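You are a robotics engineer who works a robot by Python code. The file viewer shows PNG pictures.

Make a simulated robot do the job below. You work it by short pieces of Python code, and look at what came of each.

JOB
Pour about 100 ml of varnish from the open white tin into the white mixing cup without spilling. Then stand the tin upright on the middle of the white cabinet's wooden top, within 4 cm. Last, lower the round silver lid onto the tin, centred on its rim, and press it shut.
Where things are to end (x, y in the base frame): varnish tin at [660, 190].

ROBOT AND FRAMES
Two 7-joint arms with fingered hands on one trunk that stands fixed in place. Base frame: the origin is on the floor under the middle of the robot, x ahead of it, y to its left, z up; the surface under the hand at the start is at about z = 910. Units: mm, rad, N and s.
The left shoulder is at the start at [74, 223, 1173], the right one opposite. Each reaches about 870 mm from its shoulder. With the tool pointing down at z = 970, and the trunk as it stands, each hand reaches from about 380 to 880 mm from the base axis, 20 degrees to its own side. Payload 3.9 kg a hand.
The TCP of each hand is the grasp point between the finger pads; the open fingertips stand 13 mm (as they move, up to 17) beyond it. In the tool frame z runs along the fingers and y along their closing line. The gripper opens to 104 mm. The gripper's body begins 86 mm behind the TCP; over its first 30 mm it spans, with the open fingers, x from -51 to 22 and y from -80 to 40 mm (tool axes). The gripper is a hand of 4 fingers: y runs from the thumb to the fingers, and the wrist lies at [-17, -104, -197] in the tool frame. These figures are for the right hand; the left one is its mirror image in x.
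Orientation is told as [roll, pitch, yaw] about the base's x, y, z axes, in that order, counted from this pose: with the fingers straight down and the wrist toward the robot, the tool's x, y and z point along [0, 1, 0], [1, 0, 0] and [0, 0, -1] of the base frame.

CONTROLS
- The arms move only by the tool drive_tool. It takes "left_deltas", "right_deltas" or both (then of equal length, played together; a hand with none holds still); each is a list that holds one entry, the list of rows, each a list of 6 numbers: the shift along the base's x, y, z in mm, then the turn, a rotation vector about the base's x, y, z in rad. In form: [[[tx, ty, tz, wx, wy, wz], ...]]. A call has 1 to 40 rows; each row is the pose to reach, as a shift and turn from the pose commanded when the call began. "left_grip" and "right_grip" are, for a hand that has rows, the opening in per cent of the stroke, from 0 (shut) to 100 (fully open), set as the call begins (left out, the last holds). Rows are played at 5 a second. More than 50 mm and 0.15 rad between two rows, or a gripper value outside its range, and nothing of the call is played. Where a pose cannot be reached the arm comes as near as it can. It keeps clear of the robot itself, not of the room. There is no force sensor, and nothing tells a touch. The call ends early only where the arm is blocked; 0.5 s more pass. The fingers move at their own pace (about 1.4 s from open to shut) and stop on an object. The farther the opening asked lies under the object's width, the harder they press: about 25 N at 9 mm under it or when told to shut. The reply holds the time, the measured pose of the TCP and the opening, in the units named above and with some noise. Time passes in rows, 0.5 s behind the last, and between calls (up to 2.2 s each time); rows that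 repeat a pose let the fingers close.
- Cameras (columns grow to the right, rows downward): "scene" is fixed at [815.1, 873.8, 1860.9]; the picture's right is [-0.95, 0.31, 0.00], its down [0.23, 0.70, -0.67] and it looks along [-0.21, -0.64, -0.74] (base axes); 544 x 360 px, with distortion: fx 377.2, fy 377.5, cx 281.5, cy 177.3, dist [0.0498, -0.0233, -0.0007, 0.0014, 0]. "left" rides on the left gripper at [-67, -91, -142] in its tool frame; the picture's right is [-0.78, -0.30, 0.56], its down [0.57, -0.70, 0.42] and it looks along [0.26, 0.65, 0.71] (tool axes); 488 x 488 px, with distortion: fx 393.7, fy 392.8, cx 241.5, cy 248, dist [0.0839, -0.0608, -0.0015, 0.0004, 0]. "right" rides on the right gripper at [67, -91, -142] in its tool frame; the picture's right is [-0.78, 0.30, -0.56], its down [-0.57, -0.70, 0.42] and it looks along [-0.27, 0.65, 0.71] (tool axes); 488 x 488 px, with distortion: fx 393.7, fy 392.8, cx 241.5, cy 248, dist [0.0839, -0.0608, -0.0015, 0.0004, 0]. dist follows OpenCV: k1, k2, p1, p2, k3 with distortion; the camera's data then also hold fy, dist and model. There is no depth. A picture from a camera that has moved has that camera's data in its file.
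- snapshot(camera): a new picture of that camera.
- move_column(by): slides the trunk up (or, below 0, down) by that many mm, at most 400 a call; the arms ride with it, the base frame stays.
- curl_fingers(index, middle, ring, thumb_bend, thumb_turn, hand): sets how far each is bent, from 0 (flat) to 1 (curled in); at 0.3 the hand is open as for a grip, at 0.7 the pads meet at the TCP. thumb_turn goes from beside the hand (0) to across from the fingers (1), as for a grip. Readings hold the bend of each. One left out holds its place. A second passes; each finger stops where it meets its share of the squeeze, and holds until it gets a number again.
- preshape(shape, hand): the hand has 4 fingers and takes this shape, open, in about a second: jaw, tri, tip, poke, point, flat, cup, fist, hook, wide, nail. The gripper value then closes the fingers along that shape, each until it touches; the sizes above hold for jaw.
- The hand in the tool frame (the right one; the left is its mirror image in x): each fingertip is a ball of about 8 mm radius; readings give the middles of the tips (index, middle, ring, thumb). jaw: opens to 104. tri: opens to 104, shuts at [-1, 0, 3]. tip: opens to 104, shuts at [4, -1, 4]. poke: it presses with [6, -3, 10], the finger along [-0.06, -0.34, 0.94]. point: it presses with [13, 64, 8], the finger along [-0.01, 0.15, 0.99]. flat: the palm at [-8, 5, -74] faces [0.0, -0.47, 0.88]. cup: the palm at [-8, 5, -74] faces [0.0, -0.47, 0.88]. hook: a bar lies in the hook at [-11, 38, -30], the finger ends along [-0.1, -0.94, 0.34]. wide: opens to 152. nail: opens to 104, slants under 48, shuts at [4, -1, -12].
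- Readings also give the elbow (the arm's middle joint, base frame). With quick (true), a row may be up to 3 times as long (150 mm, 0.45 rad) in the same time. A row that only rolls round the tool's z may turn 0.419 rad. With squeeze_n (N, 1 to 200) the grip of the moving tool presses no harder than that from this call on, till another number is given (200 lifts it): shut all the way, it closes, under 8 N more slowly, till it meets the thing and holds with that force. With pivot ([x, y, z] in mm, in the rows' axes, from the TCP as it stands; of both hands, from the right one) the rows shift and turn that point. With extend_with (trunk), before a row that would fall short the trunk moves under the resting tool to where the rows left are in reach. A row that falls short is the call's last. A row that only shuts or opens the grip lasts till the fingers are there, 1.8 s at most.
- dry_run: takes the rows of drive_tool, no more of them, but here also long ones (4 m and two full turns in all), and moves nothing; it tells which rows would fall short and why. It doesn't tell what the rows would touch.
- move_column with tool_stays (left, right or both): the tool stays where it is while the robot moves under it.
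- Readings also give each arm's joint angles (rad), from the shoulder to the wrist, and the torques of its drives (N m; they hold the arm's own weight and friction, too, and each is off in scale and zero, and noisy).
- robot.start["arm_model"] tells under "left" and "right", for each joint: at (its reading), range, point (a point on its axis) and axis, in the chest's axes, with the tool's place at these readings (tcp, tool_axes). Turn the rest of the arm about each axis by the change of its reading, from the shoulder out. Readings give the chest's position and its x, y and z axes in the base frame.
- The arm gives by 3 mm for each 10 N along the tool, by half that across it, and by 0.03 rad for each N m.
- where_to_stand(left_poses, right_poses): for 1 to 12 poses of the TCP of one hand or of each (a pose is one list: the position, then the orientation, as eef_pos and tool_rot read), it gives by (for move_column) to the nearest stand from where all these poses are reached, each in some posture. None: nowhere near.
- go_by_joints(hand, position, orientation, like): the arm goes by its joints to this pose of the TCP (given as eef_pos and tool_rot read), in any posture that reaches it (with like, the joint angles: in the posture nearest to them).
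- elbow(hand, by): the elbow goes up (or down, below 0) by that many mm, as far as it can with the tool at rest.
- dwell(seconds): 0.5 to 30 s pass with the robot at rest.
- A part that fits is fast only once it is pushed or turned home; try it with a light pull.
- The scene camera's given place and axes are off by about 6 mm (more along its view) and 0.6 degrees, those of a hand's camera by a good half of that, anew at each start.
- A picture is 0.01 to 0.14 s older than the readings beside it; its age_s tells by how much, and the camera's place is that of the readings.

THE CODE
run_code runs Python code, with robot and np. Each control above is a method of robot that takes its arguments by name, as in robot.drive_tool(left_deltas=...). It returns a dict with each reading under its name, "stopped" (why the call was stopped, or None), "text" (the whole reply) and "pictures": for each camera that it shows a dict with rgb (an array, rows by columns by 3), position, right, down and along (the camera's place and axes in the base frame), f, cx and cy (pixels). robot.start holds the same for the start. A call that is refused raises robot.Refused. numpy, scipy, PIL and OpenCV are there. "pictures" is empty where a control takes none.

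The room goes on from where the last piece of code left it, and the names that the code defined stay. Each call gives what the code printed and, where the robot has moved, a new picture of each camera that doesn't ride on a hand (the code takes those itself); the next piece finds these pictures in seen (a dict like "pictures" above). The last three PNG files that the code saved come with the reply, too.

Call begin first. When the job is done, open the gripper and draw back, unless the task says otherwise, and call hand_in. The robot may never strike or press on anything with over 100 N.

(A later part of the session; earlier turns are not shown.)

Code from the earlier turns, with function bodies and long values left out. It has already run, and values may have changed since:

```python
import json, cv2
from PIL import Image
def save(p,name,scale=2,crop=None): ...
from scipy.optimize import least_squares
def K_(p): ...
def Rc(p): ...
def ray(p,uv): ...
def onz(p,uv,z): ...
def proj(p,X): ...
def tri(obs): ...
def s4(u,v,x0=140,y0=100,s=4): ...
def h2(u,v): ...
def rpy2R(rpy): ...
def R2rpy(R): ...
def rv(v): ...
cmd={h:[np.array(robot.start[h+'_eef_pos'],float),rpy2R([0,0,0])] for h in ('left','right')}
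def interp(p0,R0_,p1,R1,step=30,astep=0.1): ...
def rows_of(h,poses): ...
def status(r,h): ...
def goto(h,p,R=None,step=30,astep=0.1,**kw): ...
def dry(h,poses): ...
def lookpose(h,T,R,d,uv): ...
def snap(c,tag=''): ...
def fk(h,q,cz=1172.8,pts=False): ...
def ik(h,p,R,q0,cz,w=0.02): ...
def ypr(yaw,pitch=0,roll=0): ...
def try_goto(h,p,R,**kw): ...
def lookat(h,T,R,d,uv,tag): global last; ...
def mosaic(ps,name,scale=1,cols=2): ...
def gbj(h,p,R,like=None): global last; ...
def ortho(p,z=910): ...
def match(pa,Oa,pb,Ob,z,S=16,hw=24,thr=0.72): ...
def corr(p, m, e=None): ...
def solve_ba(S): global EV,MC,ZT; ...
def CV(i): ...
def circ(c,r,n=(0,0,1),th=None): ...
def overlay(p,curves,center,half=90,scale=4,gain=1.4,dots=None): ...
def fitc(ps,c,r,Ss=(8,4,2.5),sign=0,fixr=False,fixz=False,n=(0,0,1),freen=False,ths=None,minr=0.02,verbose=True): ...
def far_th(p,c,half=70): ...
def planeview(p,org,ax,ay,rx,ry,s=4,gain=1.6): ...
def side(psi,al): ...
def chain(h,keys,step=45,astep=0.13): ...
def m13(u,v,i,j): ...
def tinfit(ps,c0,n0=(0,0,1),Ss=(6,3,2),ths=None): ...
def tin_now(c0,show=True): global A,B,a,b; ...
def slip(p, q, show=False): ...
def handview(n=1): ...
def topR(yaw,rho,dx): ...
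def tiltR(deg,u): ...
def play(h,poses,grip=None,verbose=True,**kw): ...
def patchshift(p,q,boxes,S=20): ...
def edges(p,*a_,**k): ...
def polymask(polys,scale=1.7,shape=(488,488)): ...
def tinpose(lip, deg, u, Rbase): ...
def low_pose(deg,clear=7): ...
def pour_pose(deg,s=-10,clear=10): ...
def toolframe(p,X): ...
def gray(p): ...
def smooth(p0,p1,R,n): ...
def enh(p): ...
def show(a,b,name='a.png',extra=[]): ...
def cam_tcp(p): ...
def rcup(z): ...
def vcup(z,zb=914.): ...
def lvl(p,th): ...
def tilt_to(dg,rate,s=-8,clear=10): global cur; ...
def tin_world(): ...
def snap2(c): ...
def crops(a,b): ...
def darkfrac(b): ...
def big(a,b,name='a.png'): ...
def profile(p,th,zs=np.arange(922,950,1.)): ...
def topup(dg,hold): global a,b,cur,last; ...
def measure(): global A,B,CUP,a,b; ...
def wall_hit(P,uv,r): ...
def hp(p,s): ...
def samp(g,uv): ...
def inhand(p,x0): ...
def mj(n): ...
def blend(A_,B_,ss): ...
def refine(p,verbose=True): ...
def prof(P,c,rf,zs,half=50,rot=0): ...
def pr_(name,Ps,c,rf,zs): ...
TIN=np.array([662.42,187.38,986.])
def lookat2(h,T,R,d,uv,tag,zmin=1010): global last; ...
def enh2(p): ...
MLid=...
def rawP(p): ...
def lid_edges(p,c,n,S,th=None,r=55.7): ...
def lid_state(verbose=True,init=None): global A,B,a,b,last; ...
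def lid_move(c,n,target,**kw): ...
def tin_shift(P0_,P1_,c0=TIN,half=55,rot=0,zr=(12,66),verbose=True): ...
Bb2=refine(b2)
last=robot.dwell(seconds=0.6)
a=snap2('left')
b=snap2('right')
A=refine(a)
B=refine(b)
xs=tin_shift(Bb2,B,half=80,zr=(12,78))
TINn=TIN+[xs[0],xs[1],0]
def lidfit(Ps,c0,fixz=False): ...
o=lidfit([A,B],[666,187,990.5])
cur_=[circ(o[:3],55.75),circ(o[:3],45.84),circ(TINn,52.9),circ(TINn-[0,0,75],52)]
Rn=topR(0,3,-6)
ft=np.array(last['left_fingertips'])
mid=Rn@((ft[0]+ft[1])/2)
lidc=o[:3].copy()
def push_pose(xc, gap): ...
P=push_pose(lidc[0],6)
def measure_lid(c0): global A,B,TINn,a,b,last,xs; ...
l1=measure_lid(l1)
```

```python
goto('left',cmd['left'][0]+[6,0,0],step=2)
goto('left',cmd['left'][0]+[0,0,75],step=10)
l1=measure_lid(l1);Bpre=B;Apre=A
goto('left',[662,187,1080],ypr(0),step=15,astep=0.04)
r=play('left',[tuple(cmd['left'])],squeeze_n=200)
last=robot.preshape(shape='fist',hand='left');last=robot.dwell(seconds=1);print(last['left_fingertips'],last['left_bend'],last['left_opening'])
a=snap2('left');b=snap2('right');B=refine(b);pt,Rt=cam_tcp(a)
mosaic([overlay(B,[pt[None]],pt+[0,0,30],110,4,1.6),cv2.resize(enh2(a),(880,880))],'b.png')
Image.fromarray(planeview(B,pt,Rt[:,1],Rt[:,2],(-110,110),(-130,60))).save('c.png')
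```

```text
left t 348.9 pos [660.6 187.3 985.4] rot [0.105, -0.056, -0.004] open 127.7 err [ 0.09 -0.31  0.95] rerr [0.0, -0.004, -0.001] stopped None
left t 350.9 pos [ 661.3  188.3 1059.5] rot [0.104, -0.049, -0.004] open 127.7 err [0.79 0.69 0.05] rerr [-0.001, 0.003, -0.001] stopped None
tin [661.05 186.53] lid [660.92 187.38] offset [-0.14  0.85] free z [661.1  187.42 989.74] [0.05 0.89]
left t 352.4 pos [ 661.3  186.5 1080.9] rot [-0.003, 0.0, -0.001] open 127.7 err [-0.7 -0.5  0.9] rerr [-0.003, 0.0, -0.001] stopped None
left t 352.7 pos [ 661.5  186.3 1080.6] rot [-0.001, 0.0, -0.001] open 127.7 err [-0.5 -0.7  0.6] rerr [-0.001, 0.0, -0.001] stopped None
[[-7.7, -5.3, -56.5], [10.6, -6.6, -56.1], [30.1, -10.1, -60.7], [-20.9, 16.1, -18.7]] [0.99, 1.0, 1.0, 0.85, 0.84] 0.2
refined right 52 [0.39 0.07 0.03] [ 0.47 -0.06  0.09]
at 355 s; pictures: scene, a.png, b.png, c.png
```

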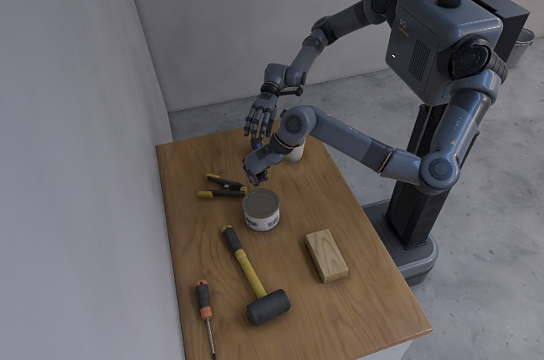

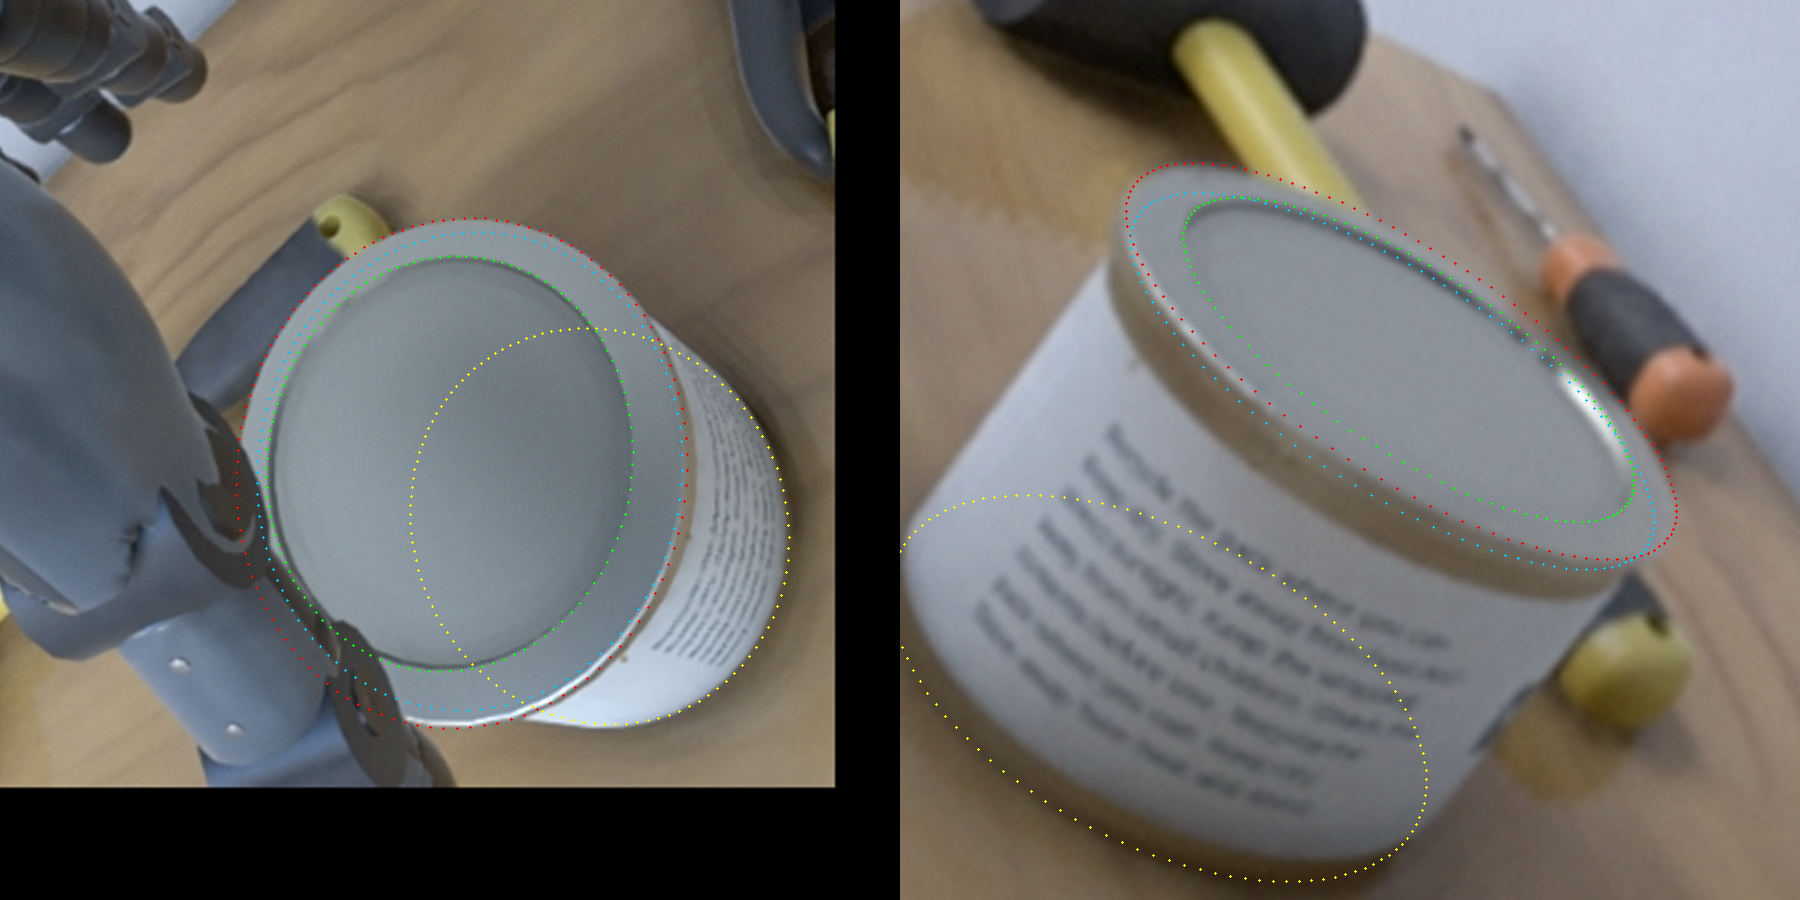

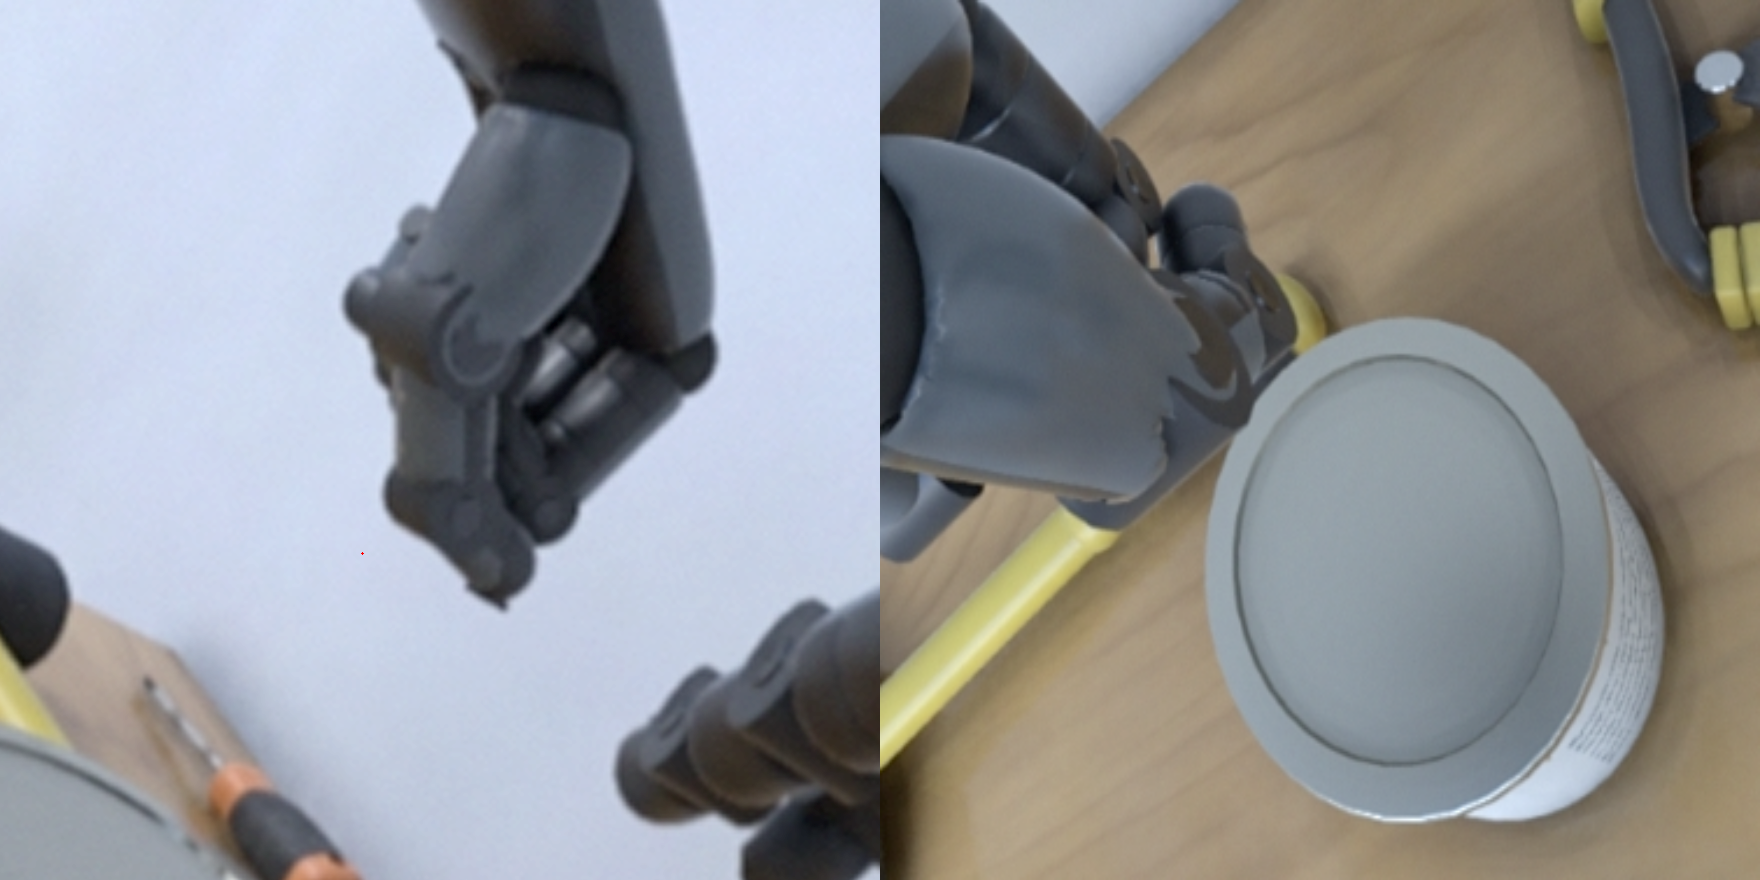

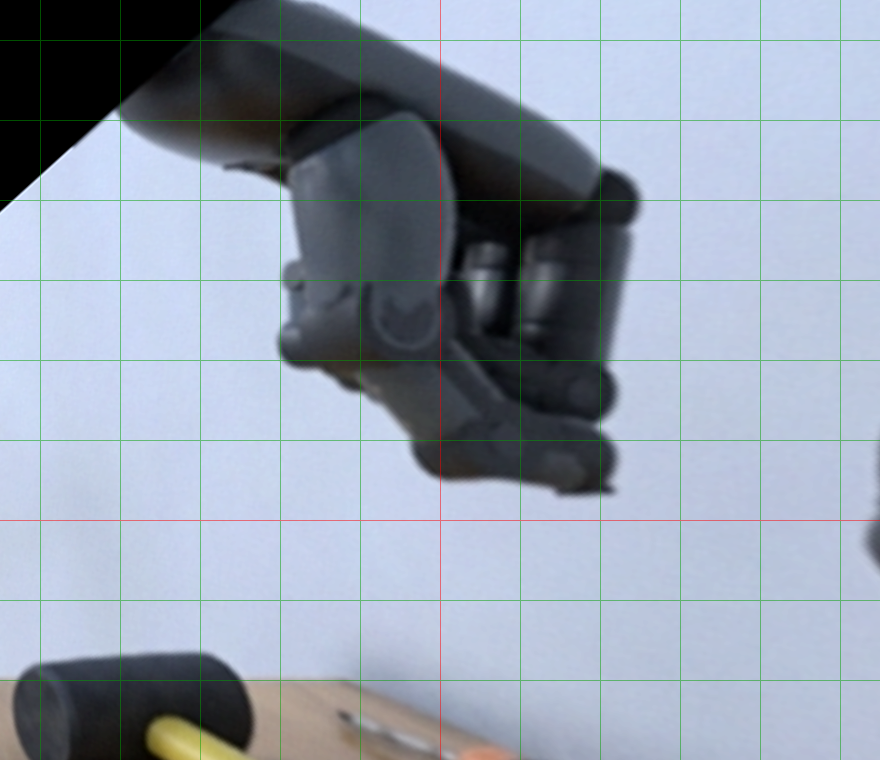

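```python
last=robot.curl_fingers(thumb_bend=0.1,hand='left')
last=robot.curl_fingers(thumb_turn=0.15,hand='left');last=robot.dwell(seconds=1);print(last['left_fingertips'],last['left_bend'])
a=snap2('left');b=snap2('right');B=refine(b);pt,Rt=cam_tcp(a)
mosaic([overlay(B,[pt[None]],pt+[0,0,30],110,4,1.6),cv2.resize(enh2(a),(880,880))],'b.png')
Image.fromarray(planeview(B,pt+10*Rt[:,0],Rt[:,1],Rt[:,2],(-110,110),(-130,60))).save('c.png')
```

```text
[[-7.7, -5.3, -56.5], [10.6, -6.6, -56.1], [30.1, -10.1, -60.7], [-98.1, -57.0, -60.3]] [1.0, 1.0, 1.0, 0.02, 0.2]
refined right 52 [0.38 0.09 0.07] [ 0.12 -0.33  0.27]
at 359 s; pictures: scene, b.png, c.png
```

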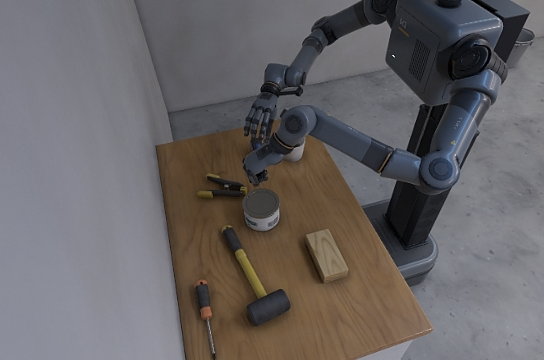

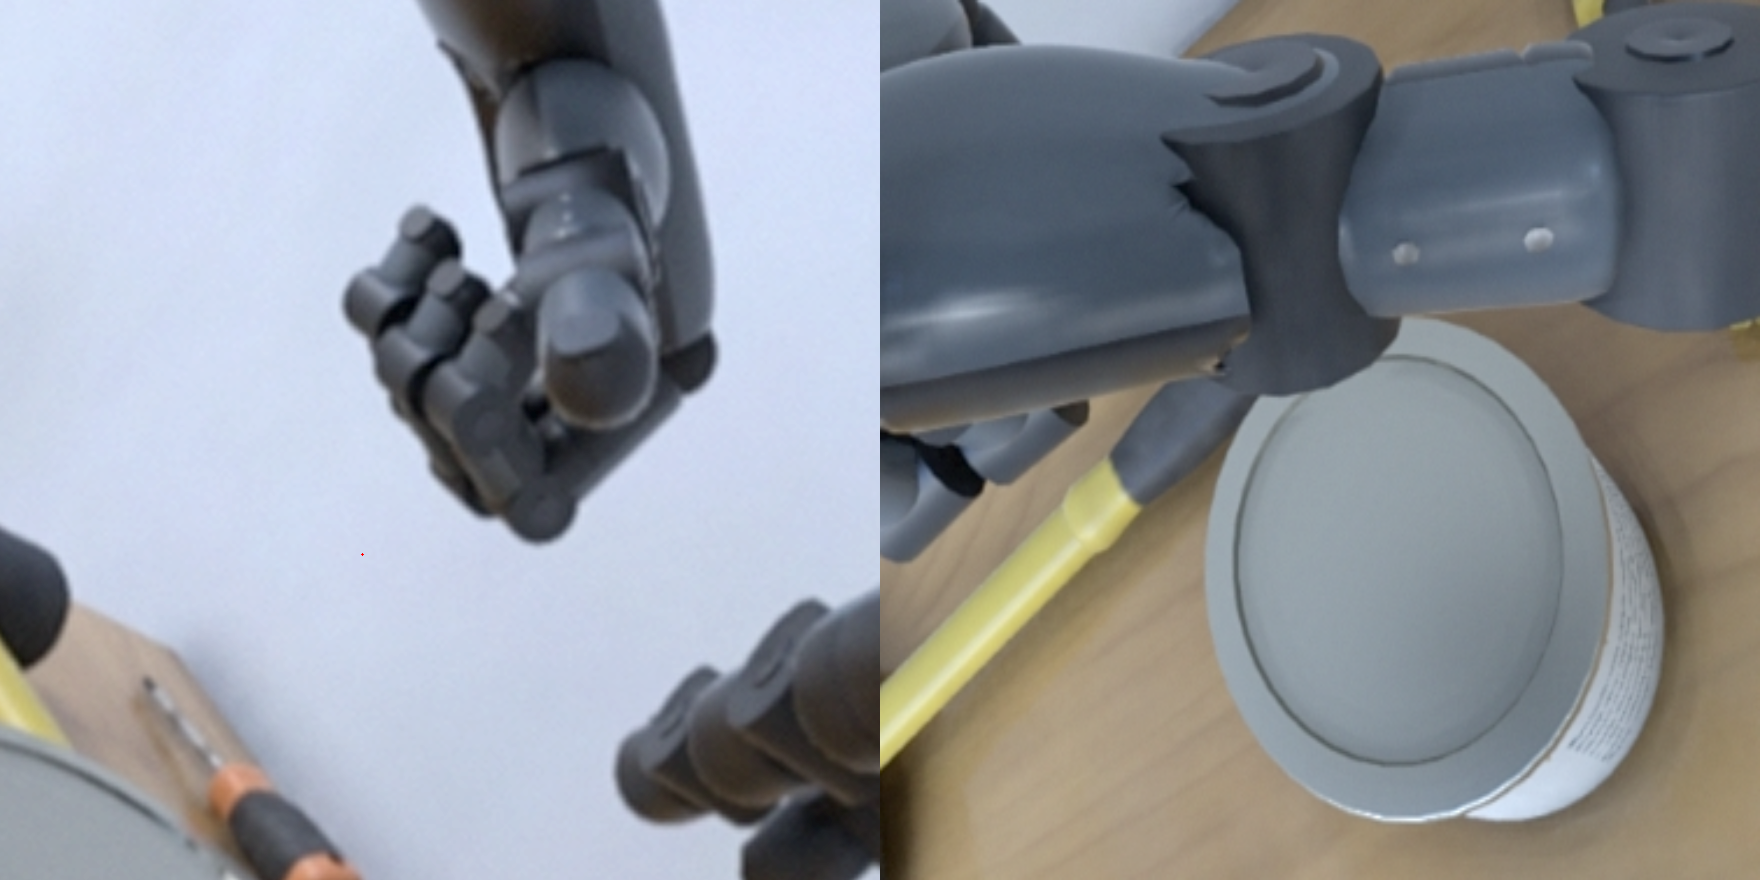

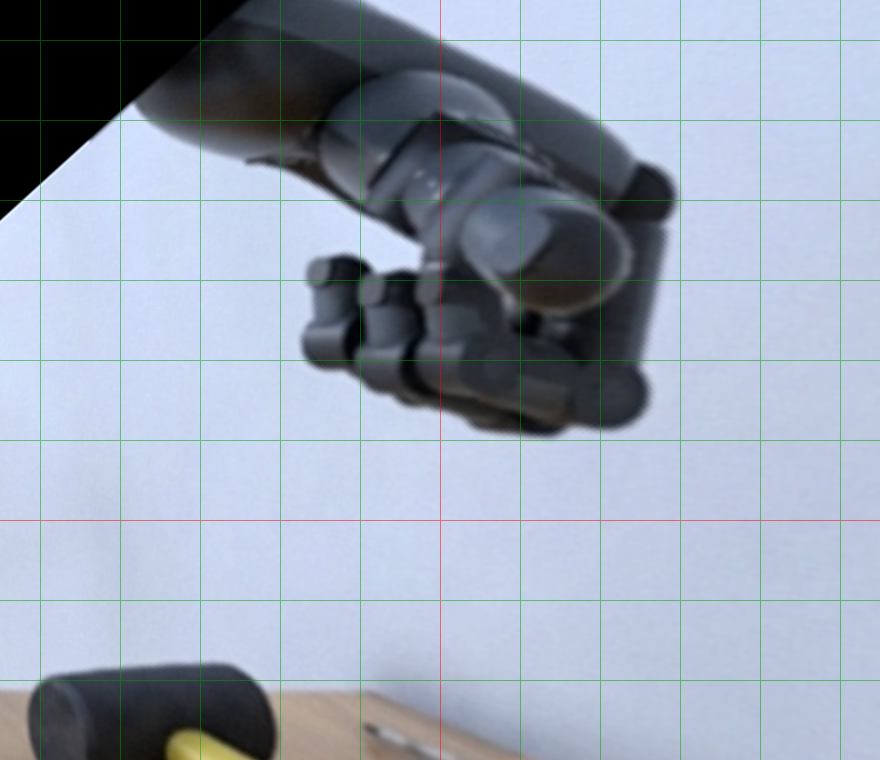

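```python
last=robot.curl_fingers(thumb_bend=0.0,thumb_turn=0.97,hand='left');last=robot.dwell(seconds=0.7);print(last['left_fingertips'])
Pp=np.array([661.0-24,186.9-7,968.5]);Rp=ypr(0)
goto('left',Pp+[0,0,20],Rp,step=15);goto('left',Pp+[0,0,5],step=4);last=robot.dwell(seconds=0.5)
def avg_tq(n=4):
    global last
    T=[];Pz=[]
    for k in range(n):
        last=robot.dwell(seconds=0.5);T.append(last['left_joint torques']);Pz.append(last['left_eef_pos'])
    return np.mean(T,0),np.mean(Pz,0)
tq0,p0_=avg_tq();print(tq0,p0_)
def jac(q,pt):
    cz=last['chest position'][2];J=[]
    p,R=fk('left',q,cz);loc=np.array([8,24,-21.5])
    for i in range(7):
        dq=np.array(q,float);dq[i]+=1e-4;p2,R2=fk('left',dq,cz);J.append(((p2+R2@loc)-(p+R@loc))/1e-4/1000)
    return np.array(J)
J=jac(last['left_joint angles'],None);print(J[:,2])
def press_look(name='a.png'):
    global a,b,A,B
    a=snap2('left');b=snap2('right');B=refine(b,False);A=refine(a,False)
    mosaic([overlay(A,[],TIN-[0,0,10],200,2.25),overlay(B,[circ([660.92,187.38,990.0],55.75)],TIN-[0,0,10],90,5)],name)
press_look();print(cam_tcp(a)[0])
```

```text
[[-7.7, -5.3, -56.5], [10.6, -6.6, -56.1], [30.1, -10.1, -60.7], [-39.2, -79.0, -13.8]]
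left t 362.7 pos [637.2 179.6 988.8] rot [-0.001, 0.0, -0.001] open 72.8 err [ 0.2 -0.3  0.3] rerr [-0.001, 0.0, -0.001] stopped None
left t 364.0 pos [635.5 179.2 974.2] rot [-0.001, 0.001, -0.001] open 72.8 err [-1.5 -0.7  0.7] rerr [-0.001, 0.001, -0.001] stopped None
[11.44  5.86  5.64  4.04 -1.74  0.24  0.15] [635.5  179.45 974.5 ]
[ 0.56  0.06  0.39  0.26 -0.14  0.08  0.01]
[637.84 181.11 974.6 ]
at 367 s; pictures: scene, a.png
```

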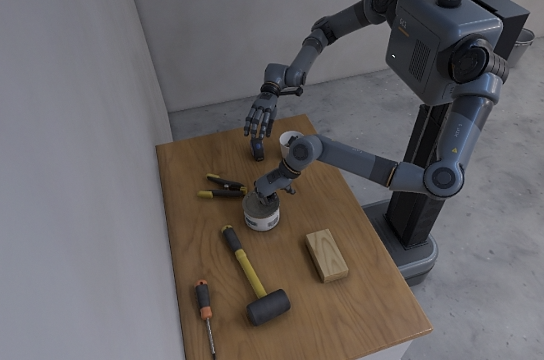

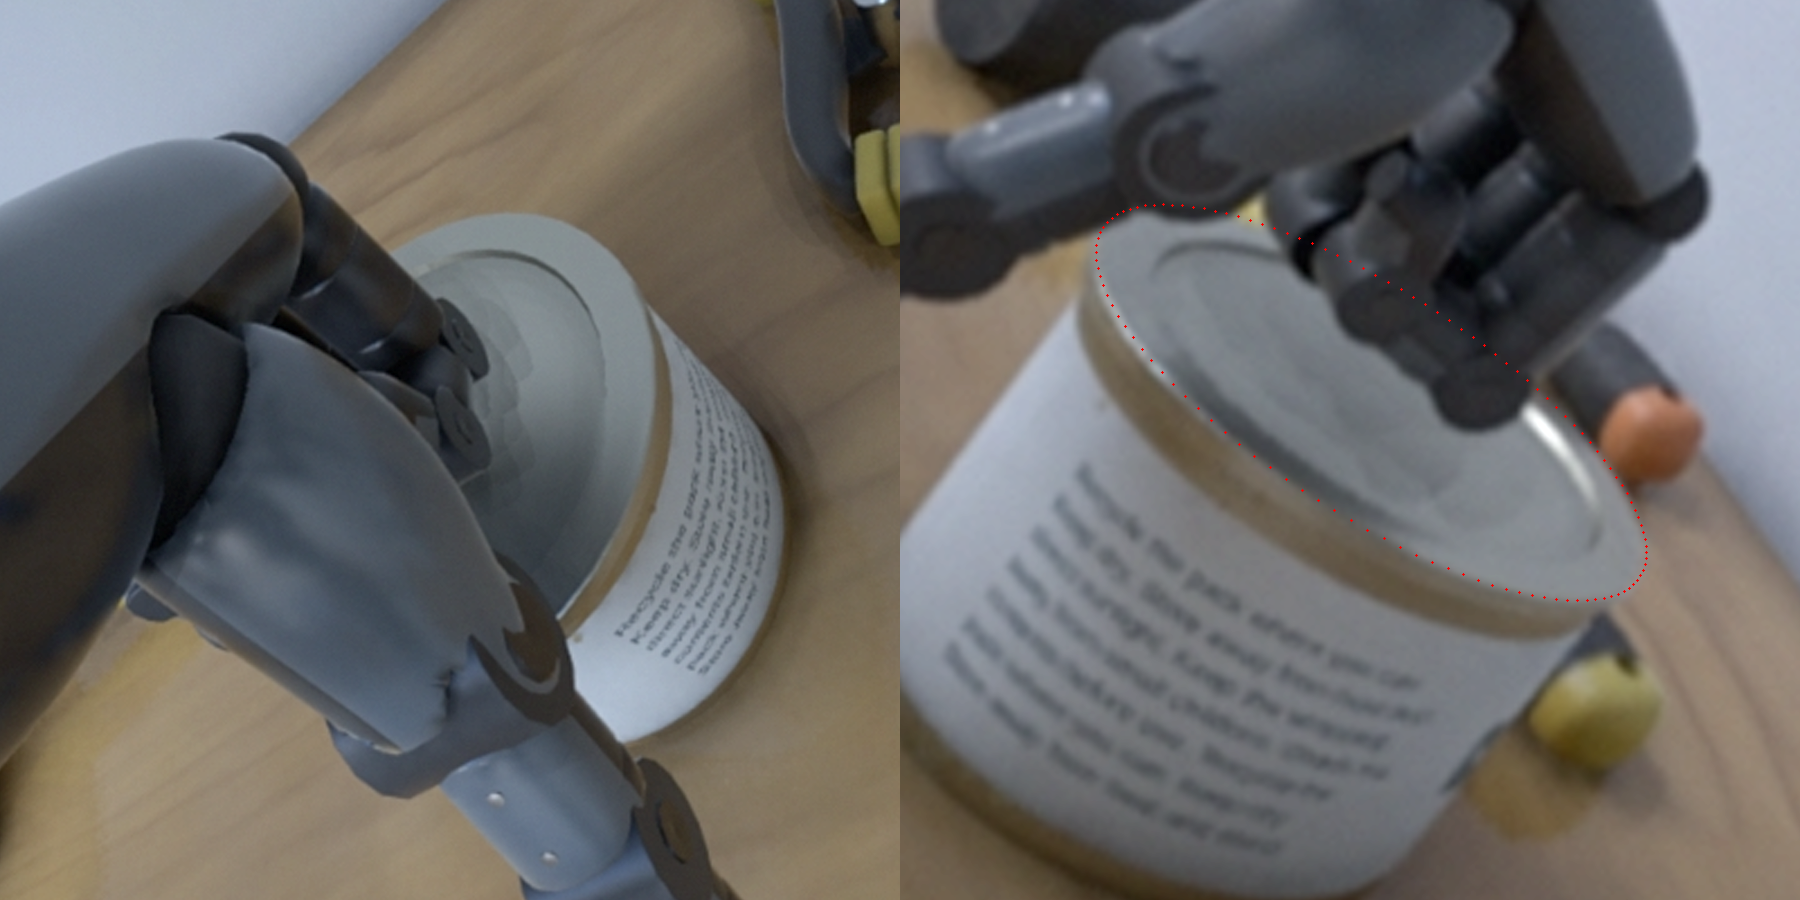

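```python
def lid_dz(P0_,P1_):
    # shift of the lid's visible edge pattern between two right-camera pictures
    th=np.r_[far_th(P0_,TINn,75)+np.pi,far_th(P0_,TINn,25)-np.pi/2]
    c_=np.array([660.92,187.38,990.]);X=np.vstack([circ(c_+[0,0,z],55.5,th=th) for z in np.arange(-3,2.6,.4)])
    g0=samp(hp(P0_,0.9),proj(P0_,X));g1=hp(P1_,0.9)
    return least_squares(lambda x: samp(g1,proj(P1_,X+x))-g0,np.zeros(3),loss='soft_l1',f_scale=.03,jac='3-point').x
Bp0=B;frames=[]
def step_press(dz):
    global last
    r=goto('left',cmd['left'][0]-[0,0,dz],step=1.0,verbose=False)
    tq=np.array(r['left_joint torques']);F=-np.linalg.lstsq(J,tq-tq0,rcond=None)[0]
    press_look();zc=cam_tcp(a)[0]
    give=zc[2]-cmd['left'][0][2]-1.0
    frames.append(overlay(B,[],TIN-[0,0,5],70,4))
    print('cmd z %.1f'%cmd['left'][0][2],'tcp',zc,'give %.1f -> %.0f N'%(give,give/0.3),'F torque',F,'rot',r['left_tool_rot'],'lid',lid_dz(Bp0,B),r['left_fingertips'][1])
    return max(give/0.3,F[2])
for k in range(9):
    f=step_press(3)
    if f>32: break
mosaic(frames[-6:],'b.png',1,3)
```

```text
cmd z 970.5 tcp [638.23 178.86 971.16] give -0.3 -> -1 N F torque [-1.15  0.47  1.14] rot [-0.001, 0.0, -0.001] lid [ 4.05  4.18 -2.77] [10.6, -6.6, -56.1]
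cmd z 967.5 tcp [637.45 178.95 968.86] give 0.4 -> 1 N F torque [-0.84  0.29  0.84] rot [-0.001, 0.0, -0.001] lid [ 4.56  4.32 -3.12] [10.6, -6.6, -56.1]
cmd z 964.5 tcp [639.15 180.26 968.6 ] give 3.1 -> 10 N F torque [-1.09  0.56  3.  ] rot [0.002, -0.004, -0.002] lid [ 5.34  5.16 -3.44] [10.6, -6.6, -56.1]
cmd z 961.5 tcp [639.59 180.18 967.51] give 5.0 -> 17 N F torque [ 2.87 -0.44  4.28] rot [0.003, -0.014, -0.002] lid [ 7.39  7.17 -5.01] [11.7, -7.5, -56.9]
cmd z 958.5 tcp [637.66 180.1  967.45] give 7.9 -> 26 N F torque [ 3.75 -0.11  7.65] rot [0.001, -0.016, -0.001] lid [ 0.11  0.02 -0.33] [10.9, -6.8, -56.1]
cmd z 955.5 tcp [639.33 179.08 968.  ] give 11.5 -> 38 N F torque [ 0.66  1.32 10.82] rot [0.004, -0.023, 0.001] lid [ 1.07 -0.23 -0.59] [11.2, -6.9, -56.8]
at 372 s; pictures: scene, a.png, b.png
```

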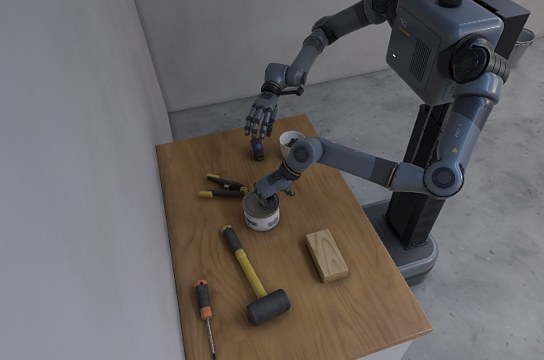

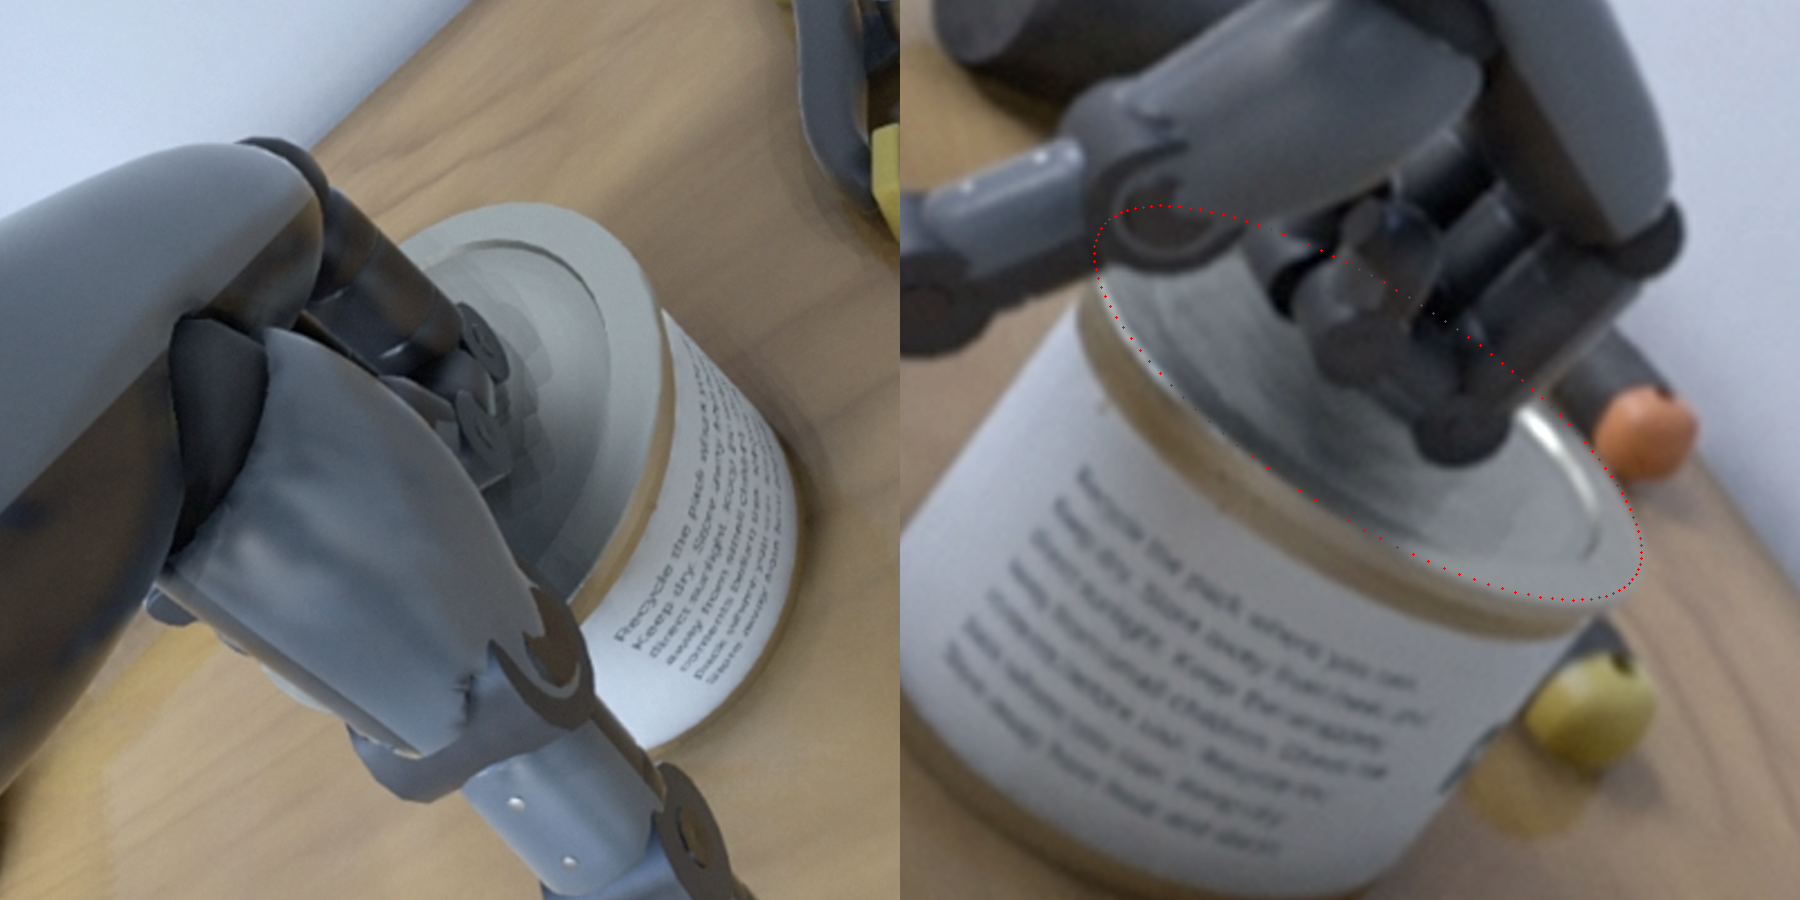

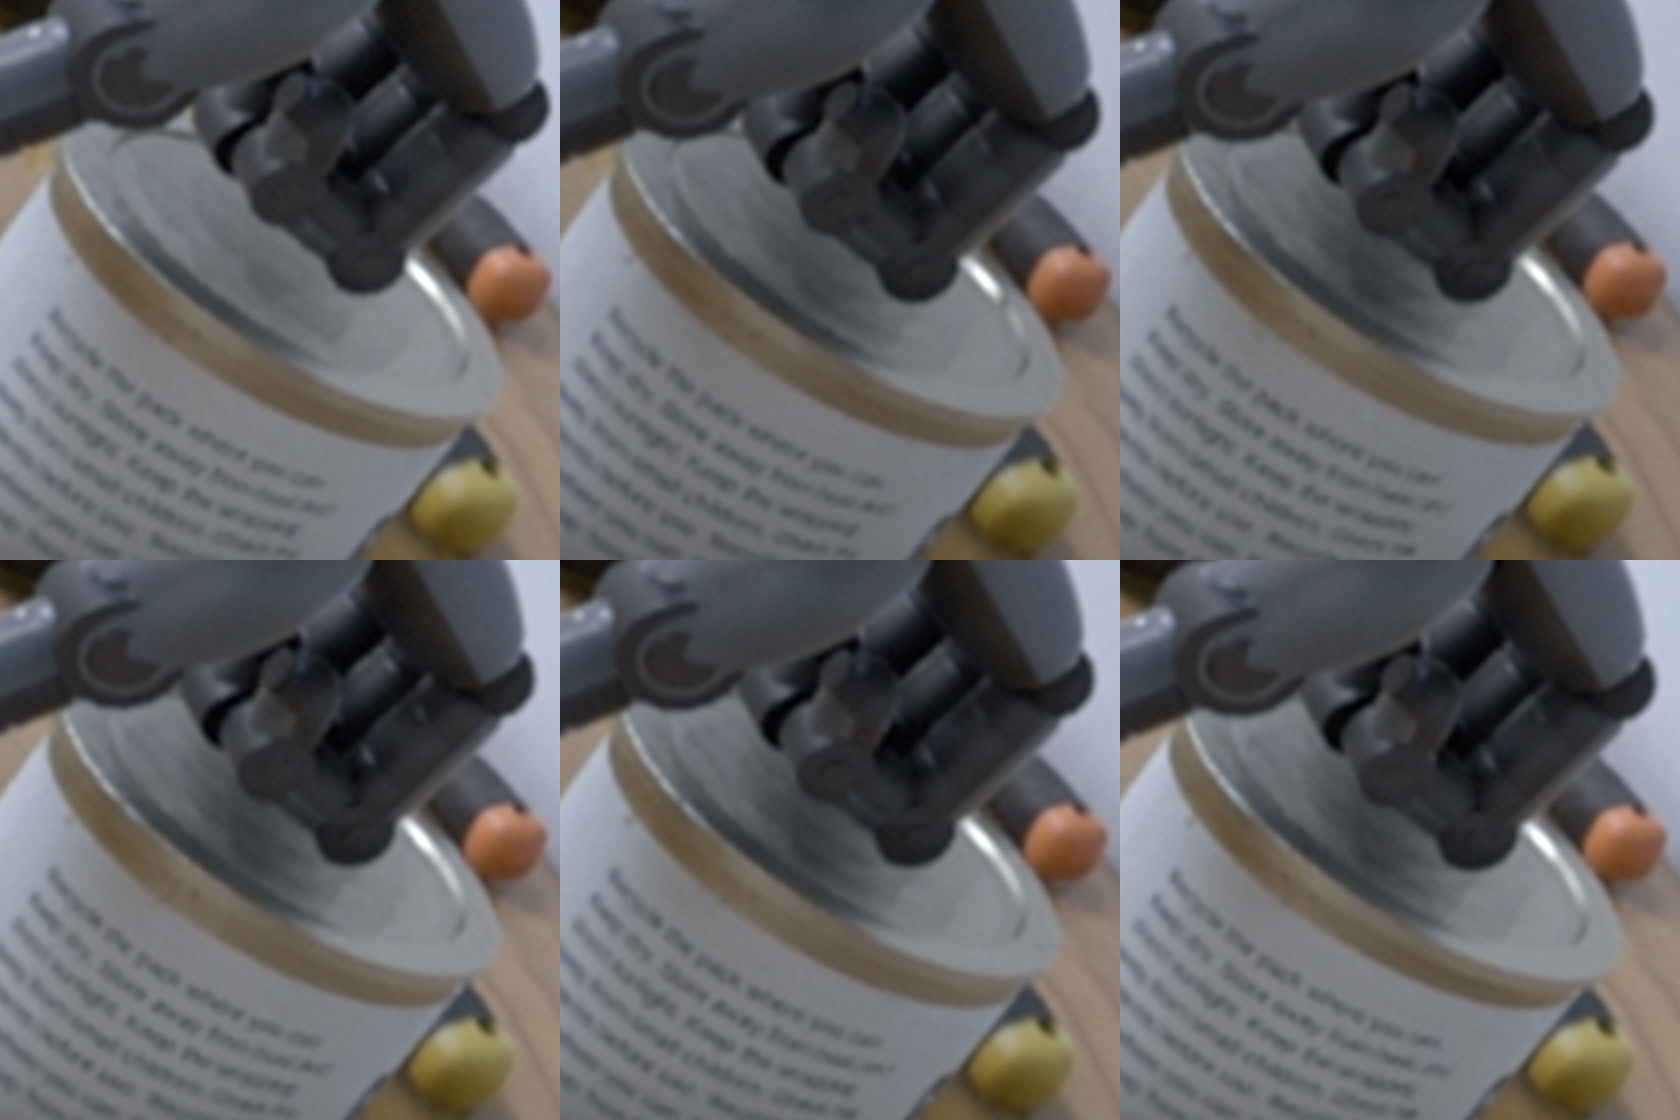

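```python
tq1,p1_=avg_tq(3);print(tq0,tq1,tq1-tq0);print(J.T);print(last['text'])
print(fk('left',last['left_joint angles'],last['chest position'][2])[0],cmd['left'][0])
```

```text
[11.44  5.86  5.64  4.04 -1.74  0.24  0.15] [ 5.38  4.56  1.46  1.74  1.55 -0.73  0.11] [-6.06 -1.3  -4.18 -2.3   3.28 -0.97 -0.04]
[[ 0.32  0.07  0.23 -0.1  -0.1   0.1   0.01]
 [-0.17  0.57  0.19 -0.4  -0.1  -0.17 -0.  ]
 [ 0.56  0.06  0.39  0.26 -0.14  0.08  0.01]]
t: 373.2
left_eef_pos: [638.3, 178.2, 966.6]
left_tool_rot: [0.004, -0.023, -0.001]
left_opening: 72.8
left_shape: fingers
left_bend: [1.0, 1.0, 1.0, 0.0, 0.92]
left_fingertips: [[-7.7, -5.3, -56.5], [11.2, -6.9, -56.8], [30.1, -10.1, -60.7], [-6.8, -77.7, -7.2]]
left_joint angles: [0.546, 0.742, -0.778, 1.705, 0.393, -1.133, 0.916]
left_joint torques: [5.49, 4.26, 1.44, 1.68, 1.51, -0.76, 0.11]
left_elbow: [237.8, 384.5, 1147.2]
right_eef_pos: [593.6, -11.0, 1069.0]
right_tool_rot: [-0.002, -0.663, 0.959]
right_opening: 103.7
right_shape: jaw
right_bend: [0.3, 0.3, 0.3, 0.3, 0.98]
right_fingertips: [[11.5, 58.1, 2.7], [-10.3, 60.6, 3.8], [-34.4, 59.8, -0.1], [-0.1, -59.7, 0.9]]
right_joint angles: [0.503, 0.848, -0.785, 1.955, 0.991, -0.325, -0.042]
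right_joint torques: [12.96, 4.03, 9.9, 4.95, -0.76, 0.96, 0.14]
right_elbow: [222.2, -412.9, 1158.8]
trunk travel left (down, up): [-775.0, 165.0]
chest position: [-2.3, -1.1, 1322.9]
chest axes: [[1.0, 0.0, 0.0017], [0.0, 1.0, 0.0005], [-0.0017, -0.0005, 1.0]]
[639.15 179.55 965.03] [637.  179.9 955.5]
at 373 s; pictures: scene
```

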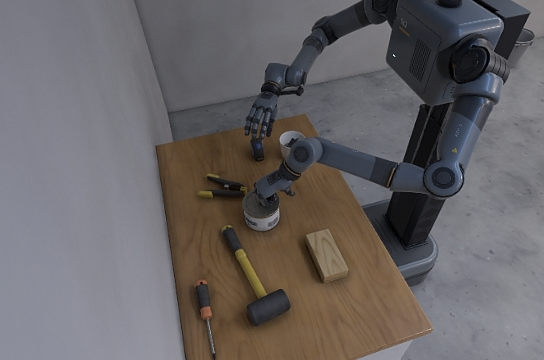

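```python
def logstep(dz):
    global last
    r=goto('left',cmd['left'][0]+[0,0,dz],step=1.5,verbose=False);T=[r['left_joint torques']];Z=[r['left_eef_pos'][2]]
    last=robot.dwell(seconds=0.5);T.append(last['left_joint torques']);Z.append(last['left_eef_pos'][2])
    d=np.mean(T,0)-tq0
    print('cmd %.1f z %.1f'%(cmd['left'][0][2],np.mean(Z)),'dtq',d,'F per joint',(-d/J[:,2])[[0,2,3,4]].round(0),'pitch',last['left_tool_rot'][1],'chest',last['chest axes'][0][2])
for k in range(9): logstep(3)
for k in range(3): logstep(-3)
```

```text
cmd 958.5 z 966.7 dtq [-4.78 -0.85 -3.2  -2.39  2.42 -0.88 -0.03] F per joint [ 8.  8.  9. 17.] pitch -0.018 chest 0.0015
cmd 961.5 z 967.0 dtq [-3.59  0.54 -2.05 -1.32  1.61 -0.8  -0.06] F per joint [ 6.  5.  5. 11.] pitch -0.012 chest 0.0007
cmd 964.5 z 967.2 dtq [-1.35  0.86 -0.79 -0.9   0.59 -0.53 -0.03] F per joint [2. 2. 3. 4.] pitch -0.006 chest 0.0002
cmd 967.5 z 967.8 dtq [ 0.3  -0.03 -0.12  0.    0.08 -0.02  0.  ] F per joint [-1.  0. -0.  1.] pitch -0.004 chest -0.0002
cmd 970.5 z 971.2 dtq [0.35 0.31 0.07 0.03 0.04 0.   0.01] F per joint [-1. -0. -0.  0.] pitch -0.004 chest -0.0002
cmd 973.5 z 971.8 dtq [ 0.37  0.11 -0.04  0.1   0.03 -0.02  0.01] F per joint [-1.  0. -0.  0.] pitch -0.004 chest -0.0002
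cmd 976.5 z 976.2 dtq [ 0.23 -0.19 -0.07 -0.12  0.01  0.03  0.  ] F per joint [-0.  0.  0.  0.] pitch -0.004 chest -0.0001
cmd 979.5 z 979.0 dtq [-0.06  0.25 -0.16  0.09 -0.01 -0.02  0.04] F per joint [ 0.  0. -0. -0.] pitch -0.004 chest -0.0002
cmd 982.5 z 981.3 dtq [ 0.15  0.24 -0.05 -0.01  0.04 -0.02  0.01] F per joint [-0.  0.  0.  0.] pitch -0.004 chest -0.0002
cmd 979.5 z 979.5 dtq [-0.19 -0.06 -0.05  0.07 -0.07  0.03  0.05] F per joint [ 0.  0. -0. -1.] pitch -0.004 chest -0.0002
cmd 976.5 z 976.6 dtq [-0.05  0.07 -0.1  -0.08 -0.08  0.04  0.05] F per joint [ 0.  0.  0. -1.] pitch -0.004 chest -0.0002
cmd 973.5 z 972.8 dtq [ 0.03  0.46 -0.08  0.1  -0.08  0.03  0.04] F per joint [-0.  0. -0. -1.] pitch -0.004 chest -0.0002
at 387 s; pictures: scene
```

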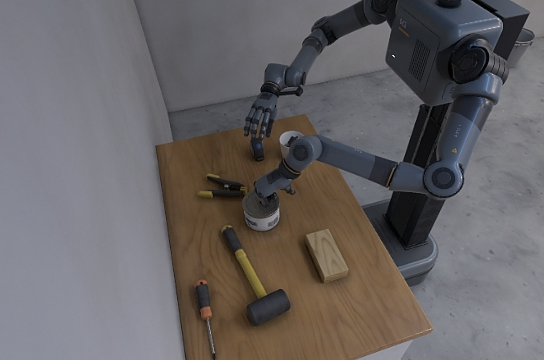

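```python
def lid_shift(P0_,P1_):
    # vertical shift only of the lid's near and right edge
    th=np.r_[far_th(P0_,TINn,45)+np.pi+0.5,far_th(P0_,TINn,20)-np.pi/2]
    c_=np.array([660.92,187.38,990.]);X=np.vstack([circ(c_+[0,0,z],55.5,th=th) for z in np.arange(-3,2.6,.4)])
    g0=samp(hp(P0_,0.9),proj(P0_,X));g1=hp(P1_,0.9);zs=np.arange(-4,3,.1)
    cc=[np.corrcoef(g0,samp(g1,proj(P1_,X+[0,0,z])))[0,1] for z in zs];return round(zs[int(np.argmax(cc))],1),round(max(cc),2)
press_look();print('after first press',lid_shift(Bp0,B))
frames=[overlay(B,[],TIN-[0,0,5],70,4)]
goto('left',[637,179.9,958.5],step=1.5,verbose=False)
for k in range(4):
    r=goto('left',cmd['left'][0]-[0,0,3],step=1.0,verbose=False);d=np.array(r['left_joint torques'])-tq0
    press_look();zc=cam_tcp(a)[0];frames.append(overlay(B,[],TIN-[0,0,5],70,4))
    print('cmd %.1f'%cmd['left'][0][2],zc,'give %.1f'%(zc[2]-cmd['left'][0][2]-1),'dtq',d,(-d/J[:,2])[[0,2,3,4]].round(0),r['left_tool_rot'],r['chest axes'][0][2],lid_shift(Bp0,B),r['left_fingertips'][1])
last=robot.dwell(seconds=1.0)
goto('left',[637,179.9,975],step=2,verbose=False);last=robot.dwell(seconds=0.5)
press_look();print('after second press',lid_shift(Bp0,B));frames.append(overlay(B,[],TIN-[0,0,5],70,4))
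mosaic(frames,'b.png',1,3)
```

```text
after first press (np.float64(-0.4), np.float64(0.96))
cmd 955.5 [640.35 180.46 968.01] give 11.5 dtq [-6.42 -2.01 -4.65 -2.77  3.59 -0.86  0.03] [11. 12. 10. 25.] [0.002, -0.022, -0.001] 0.0021 (np.float64(0.1), np.float64(0.9)) [11.1, -6.6, -56.8]
cmd 952.5 [639.25 179.64 967.08] give 13.6 dtq [-7.26 -2.59 -5.23 -3.16  4.   -1.06 -0.02] [13. 13. 12. 28.] [0.002, -0.028, -0.001] 0.0026 (np.float64(0.1), np.float64(0.92)) [11.1, -6.6, -56.8]
cmd 949.5 [640.13 178.89 966.41] give 15.9 dtq [-9.58 -2.94 -6.55 -3.8   4.96 -1.28 -0.01] [17. 17. 14. 35.] [0.006, -0.033, -0.003] 0.0028 (np.float64(-0.5), np.float64(0.91)) [11.1, -6.6, -56.8]
cmd 946.5 [641.17 178.43 967.4 ] give 19.9 dtq [-10.93  -3.57  -7.49  -4.38   5.81  -1.45   0.02] [19. 19. 17. 41.] [0.004, -0.039, -0.002] 0.0035 (np.float64(-0.6), np.float64(0.88)) [10.8, -7.7, -58.8]
after second press (np.float64(-0.2), np.float64(0.97))
at 398 s; pictures: scene, a.png, b.png
```

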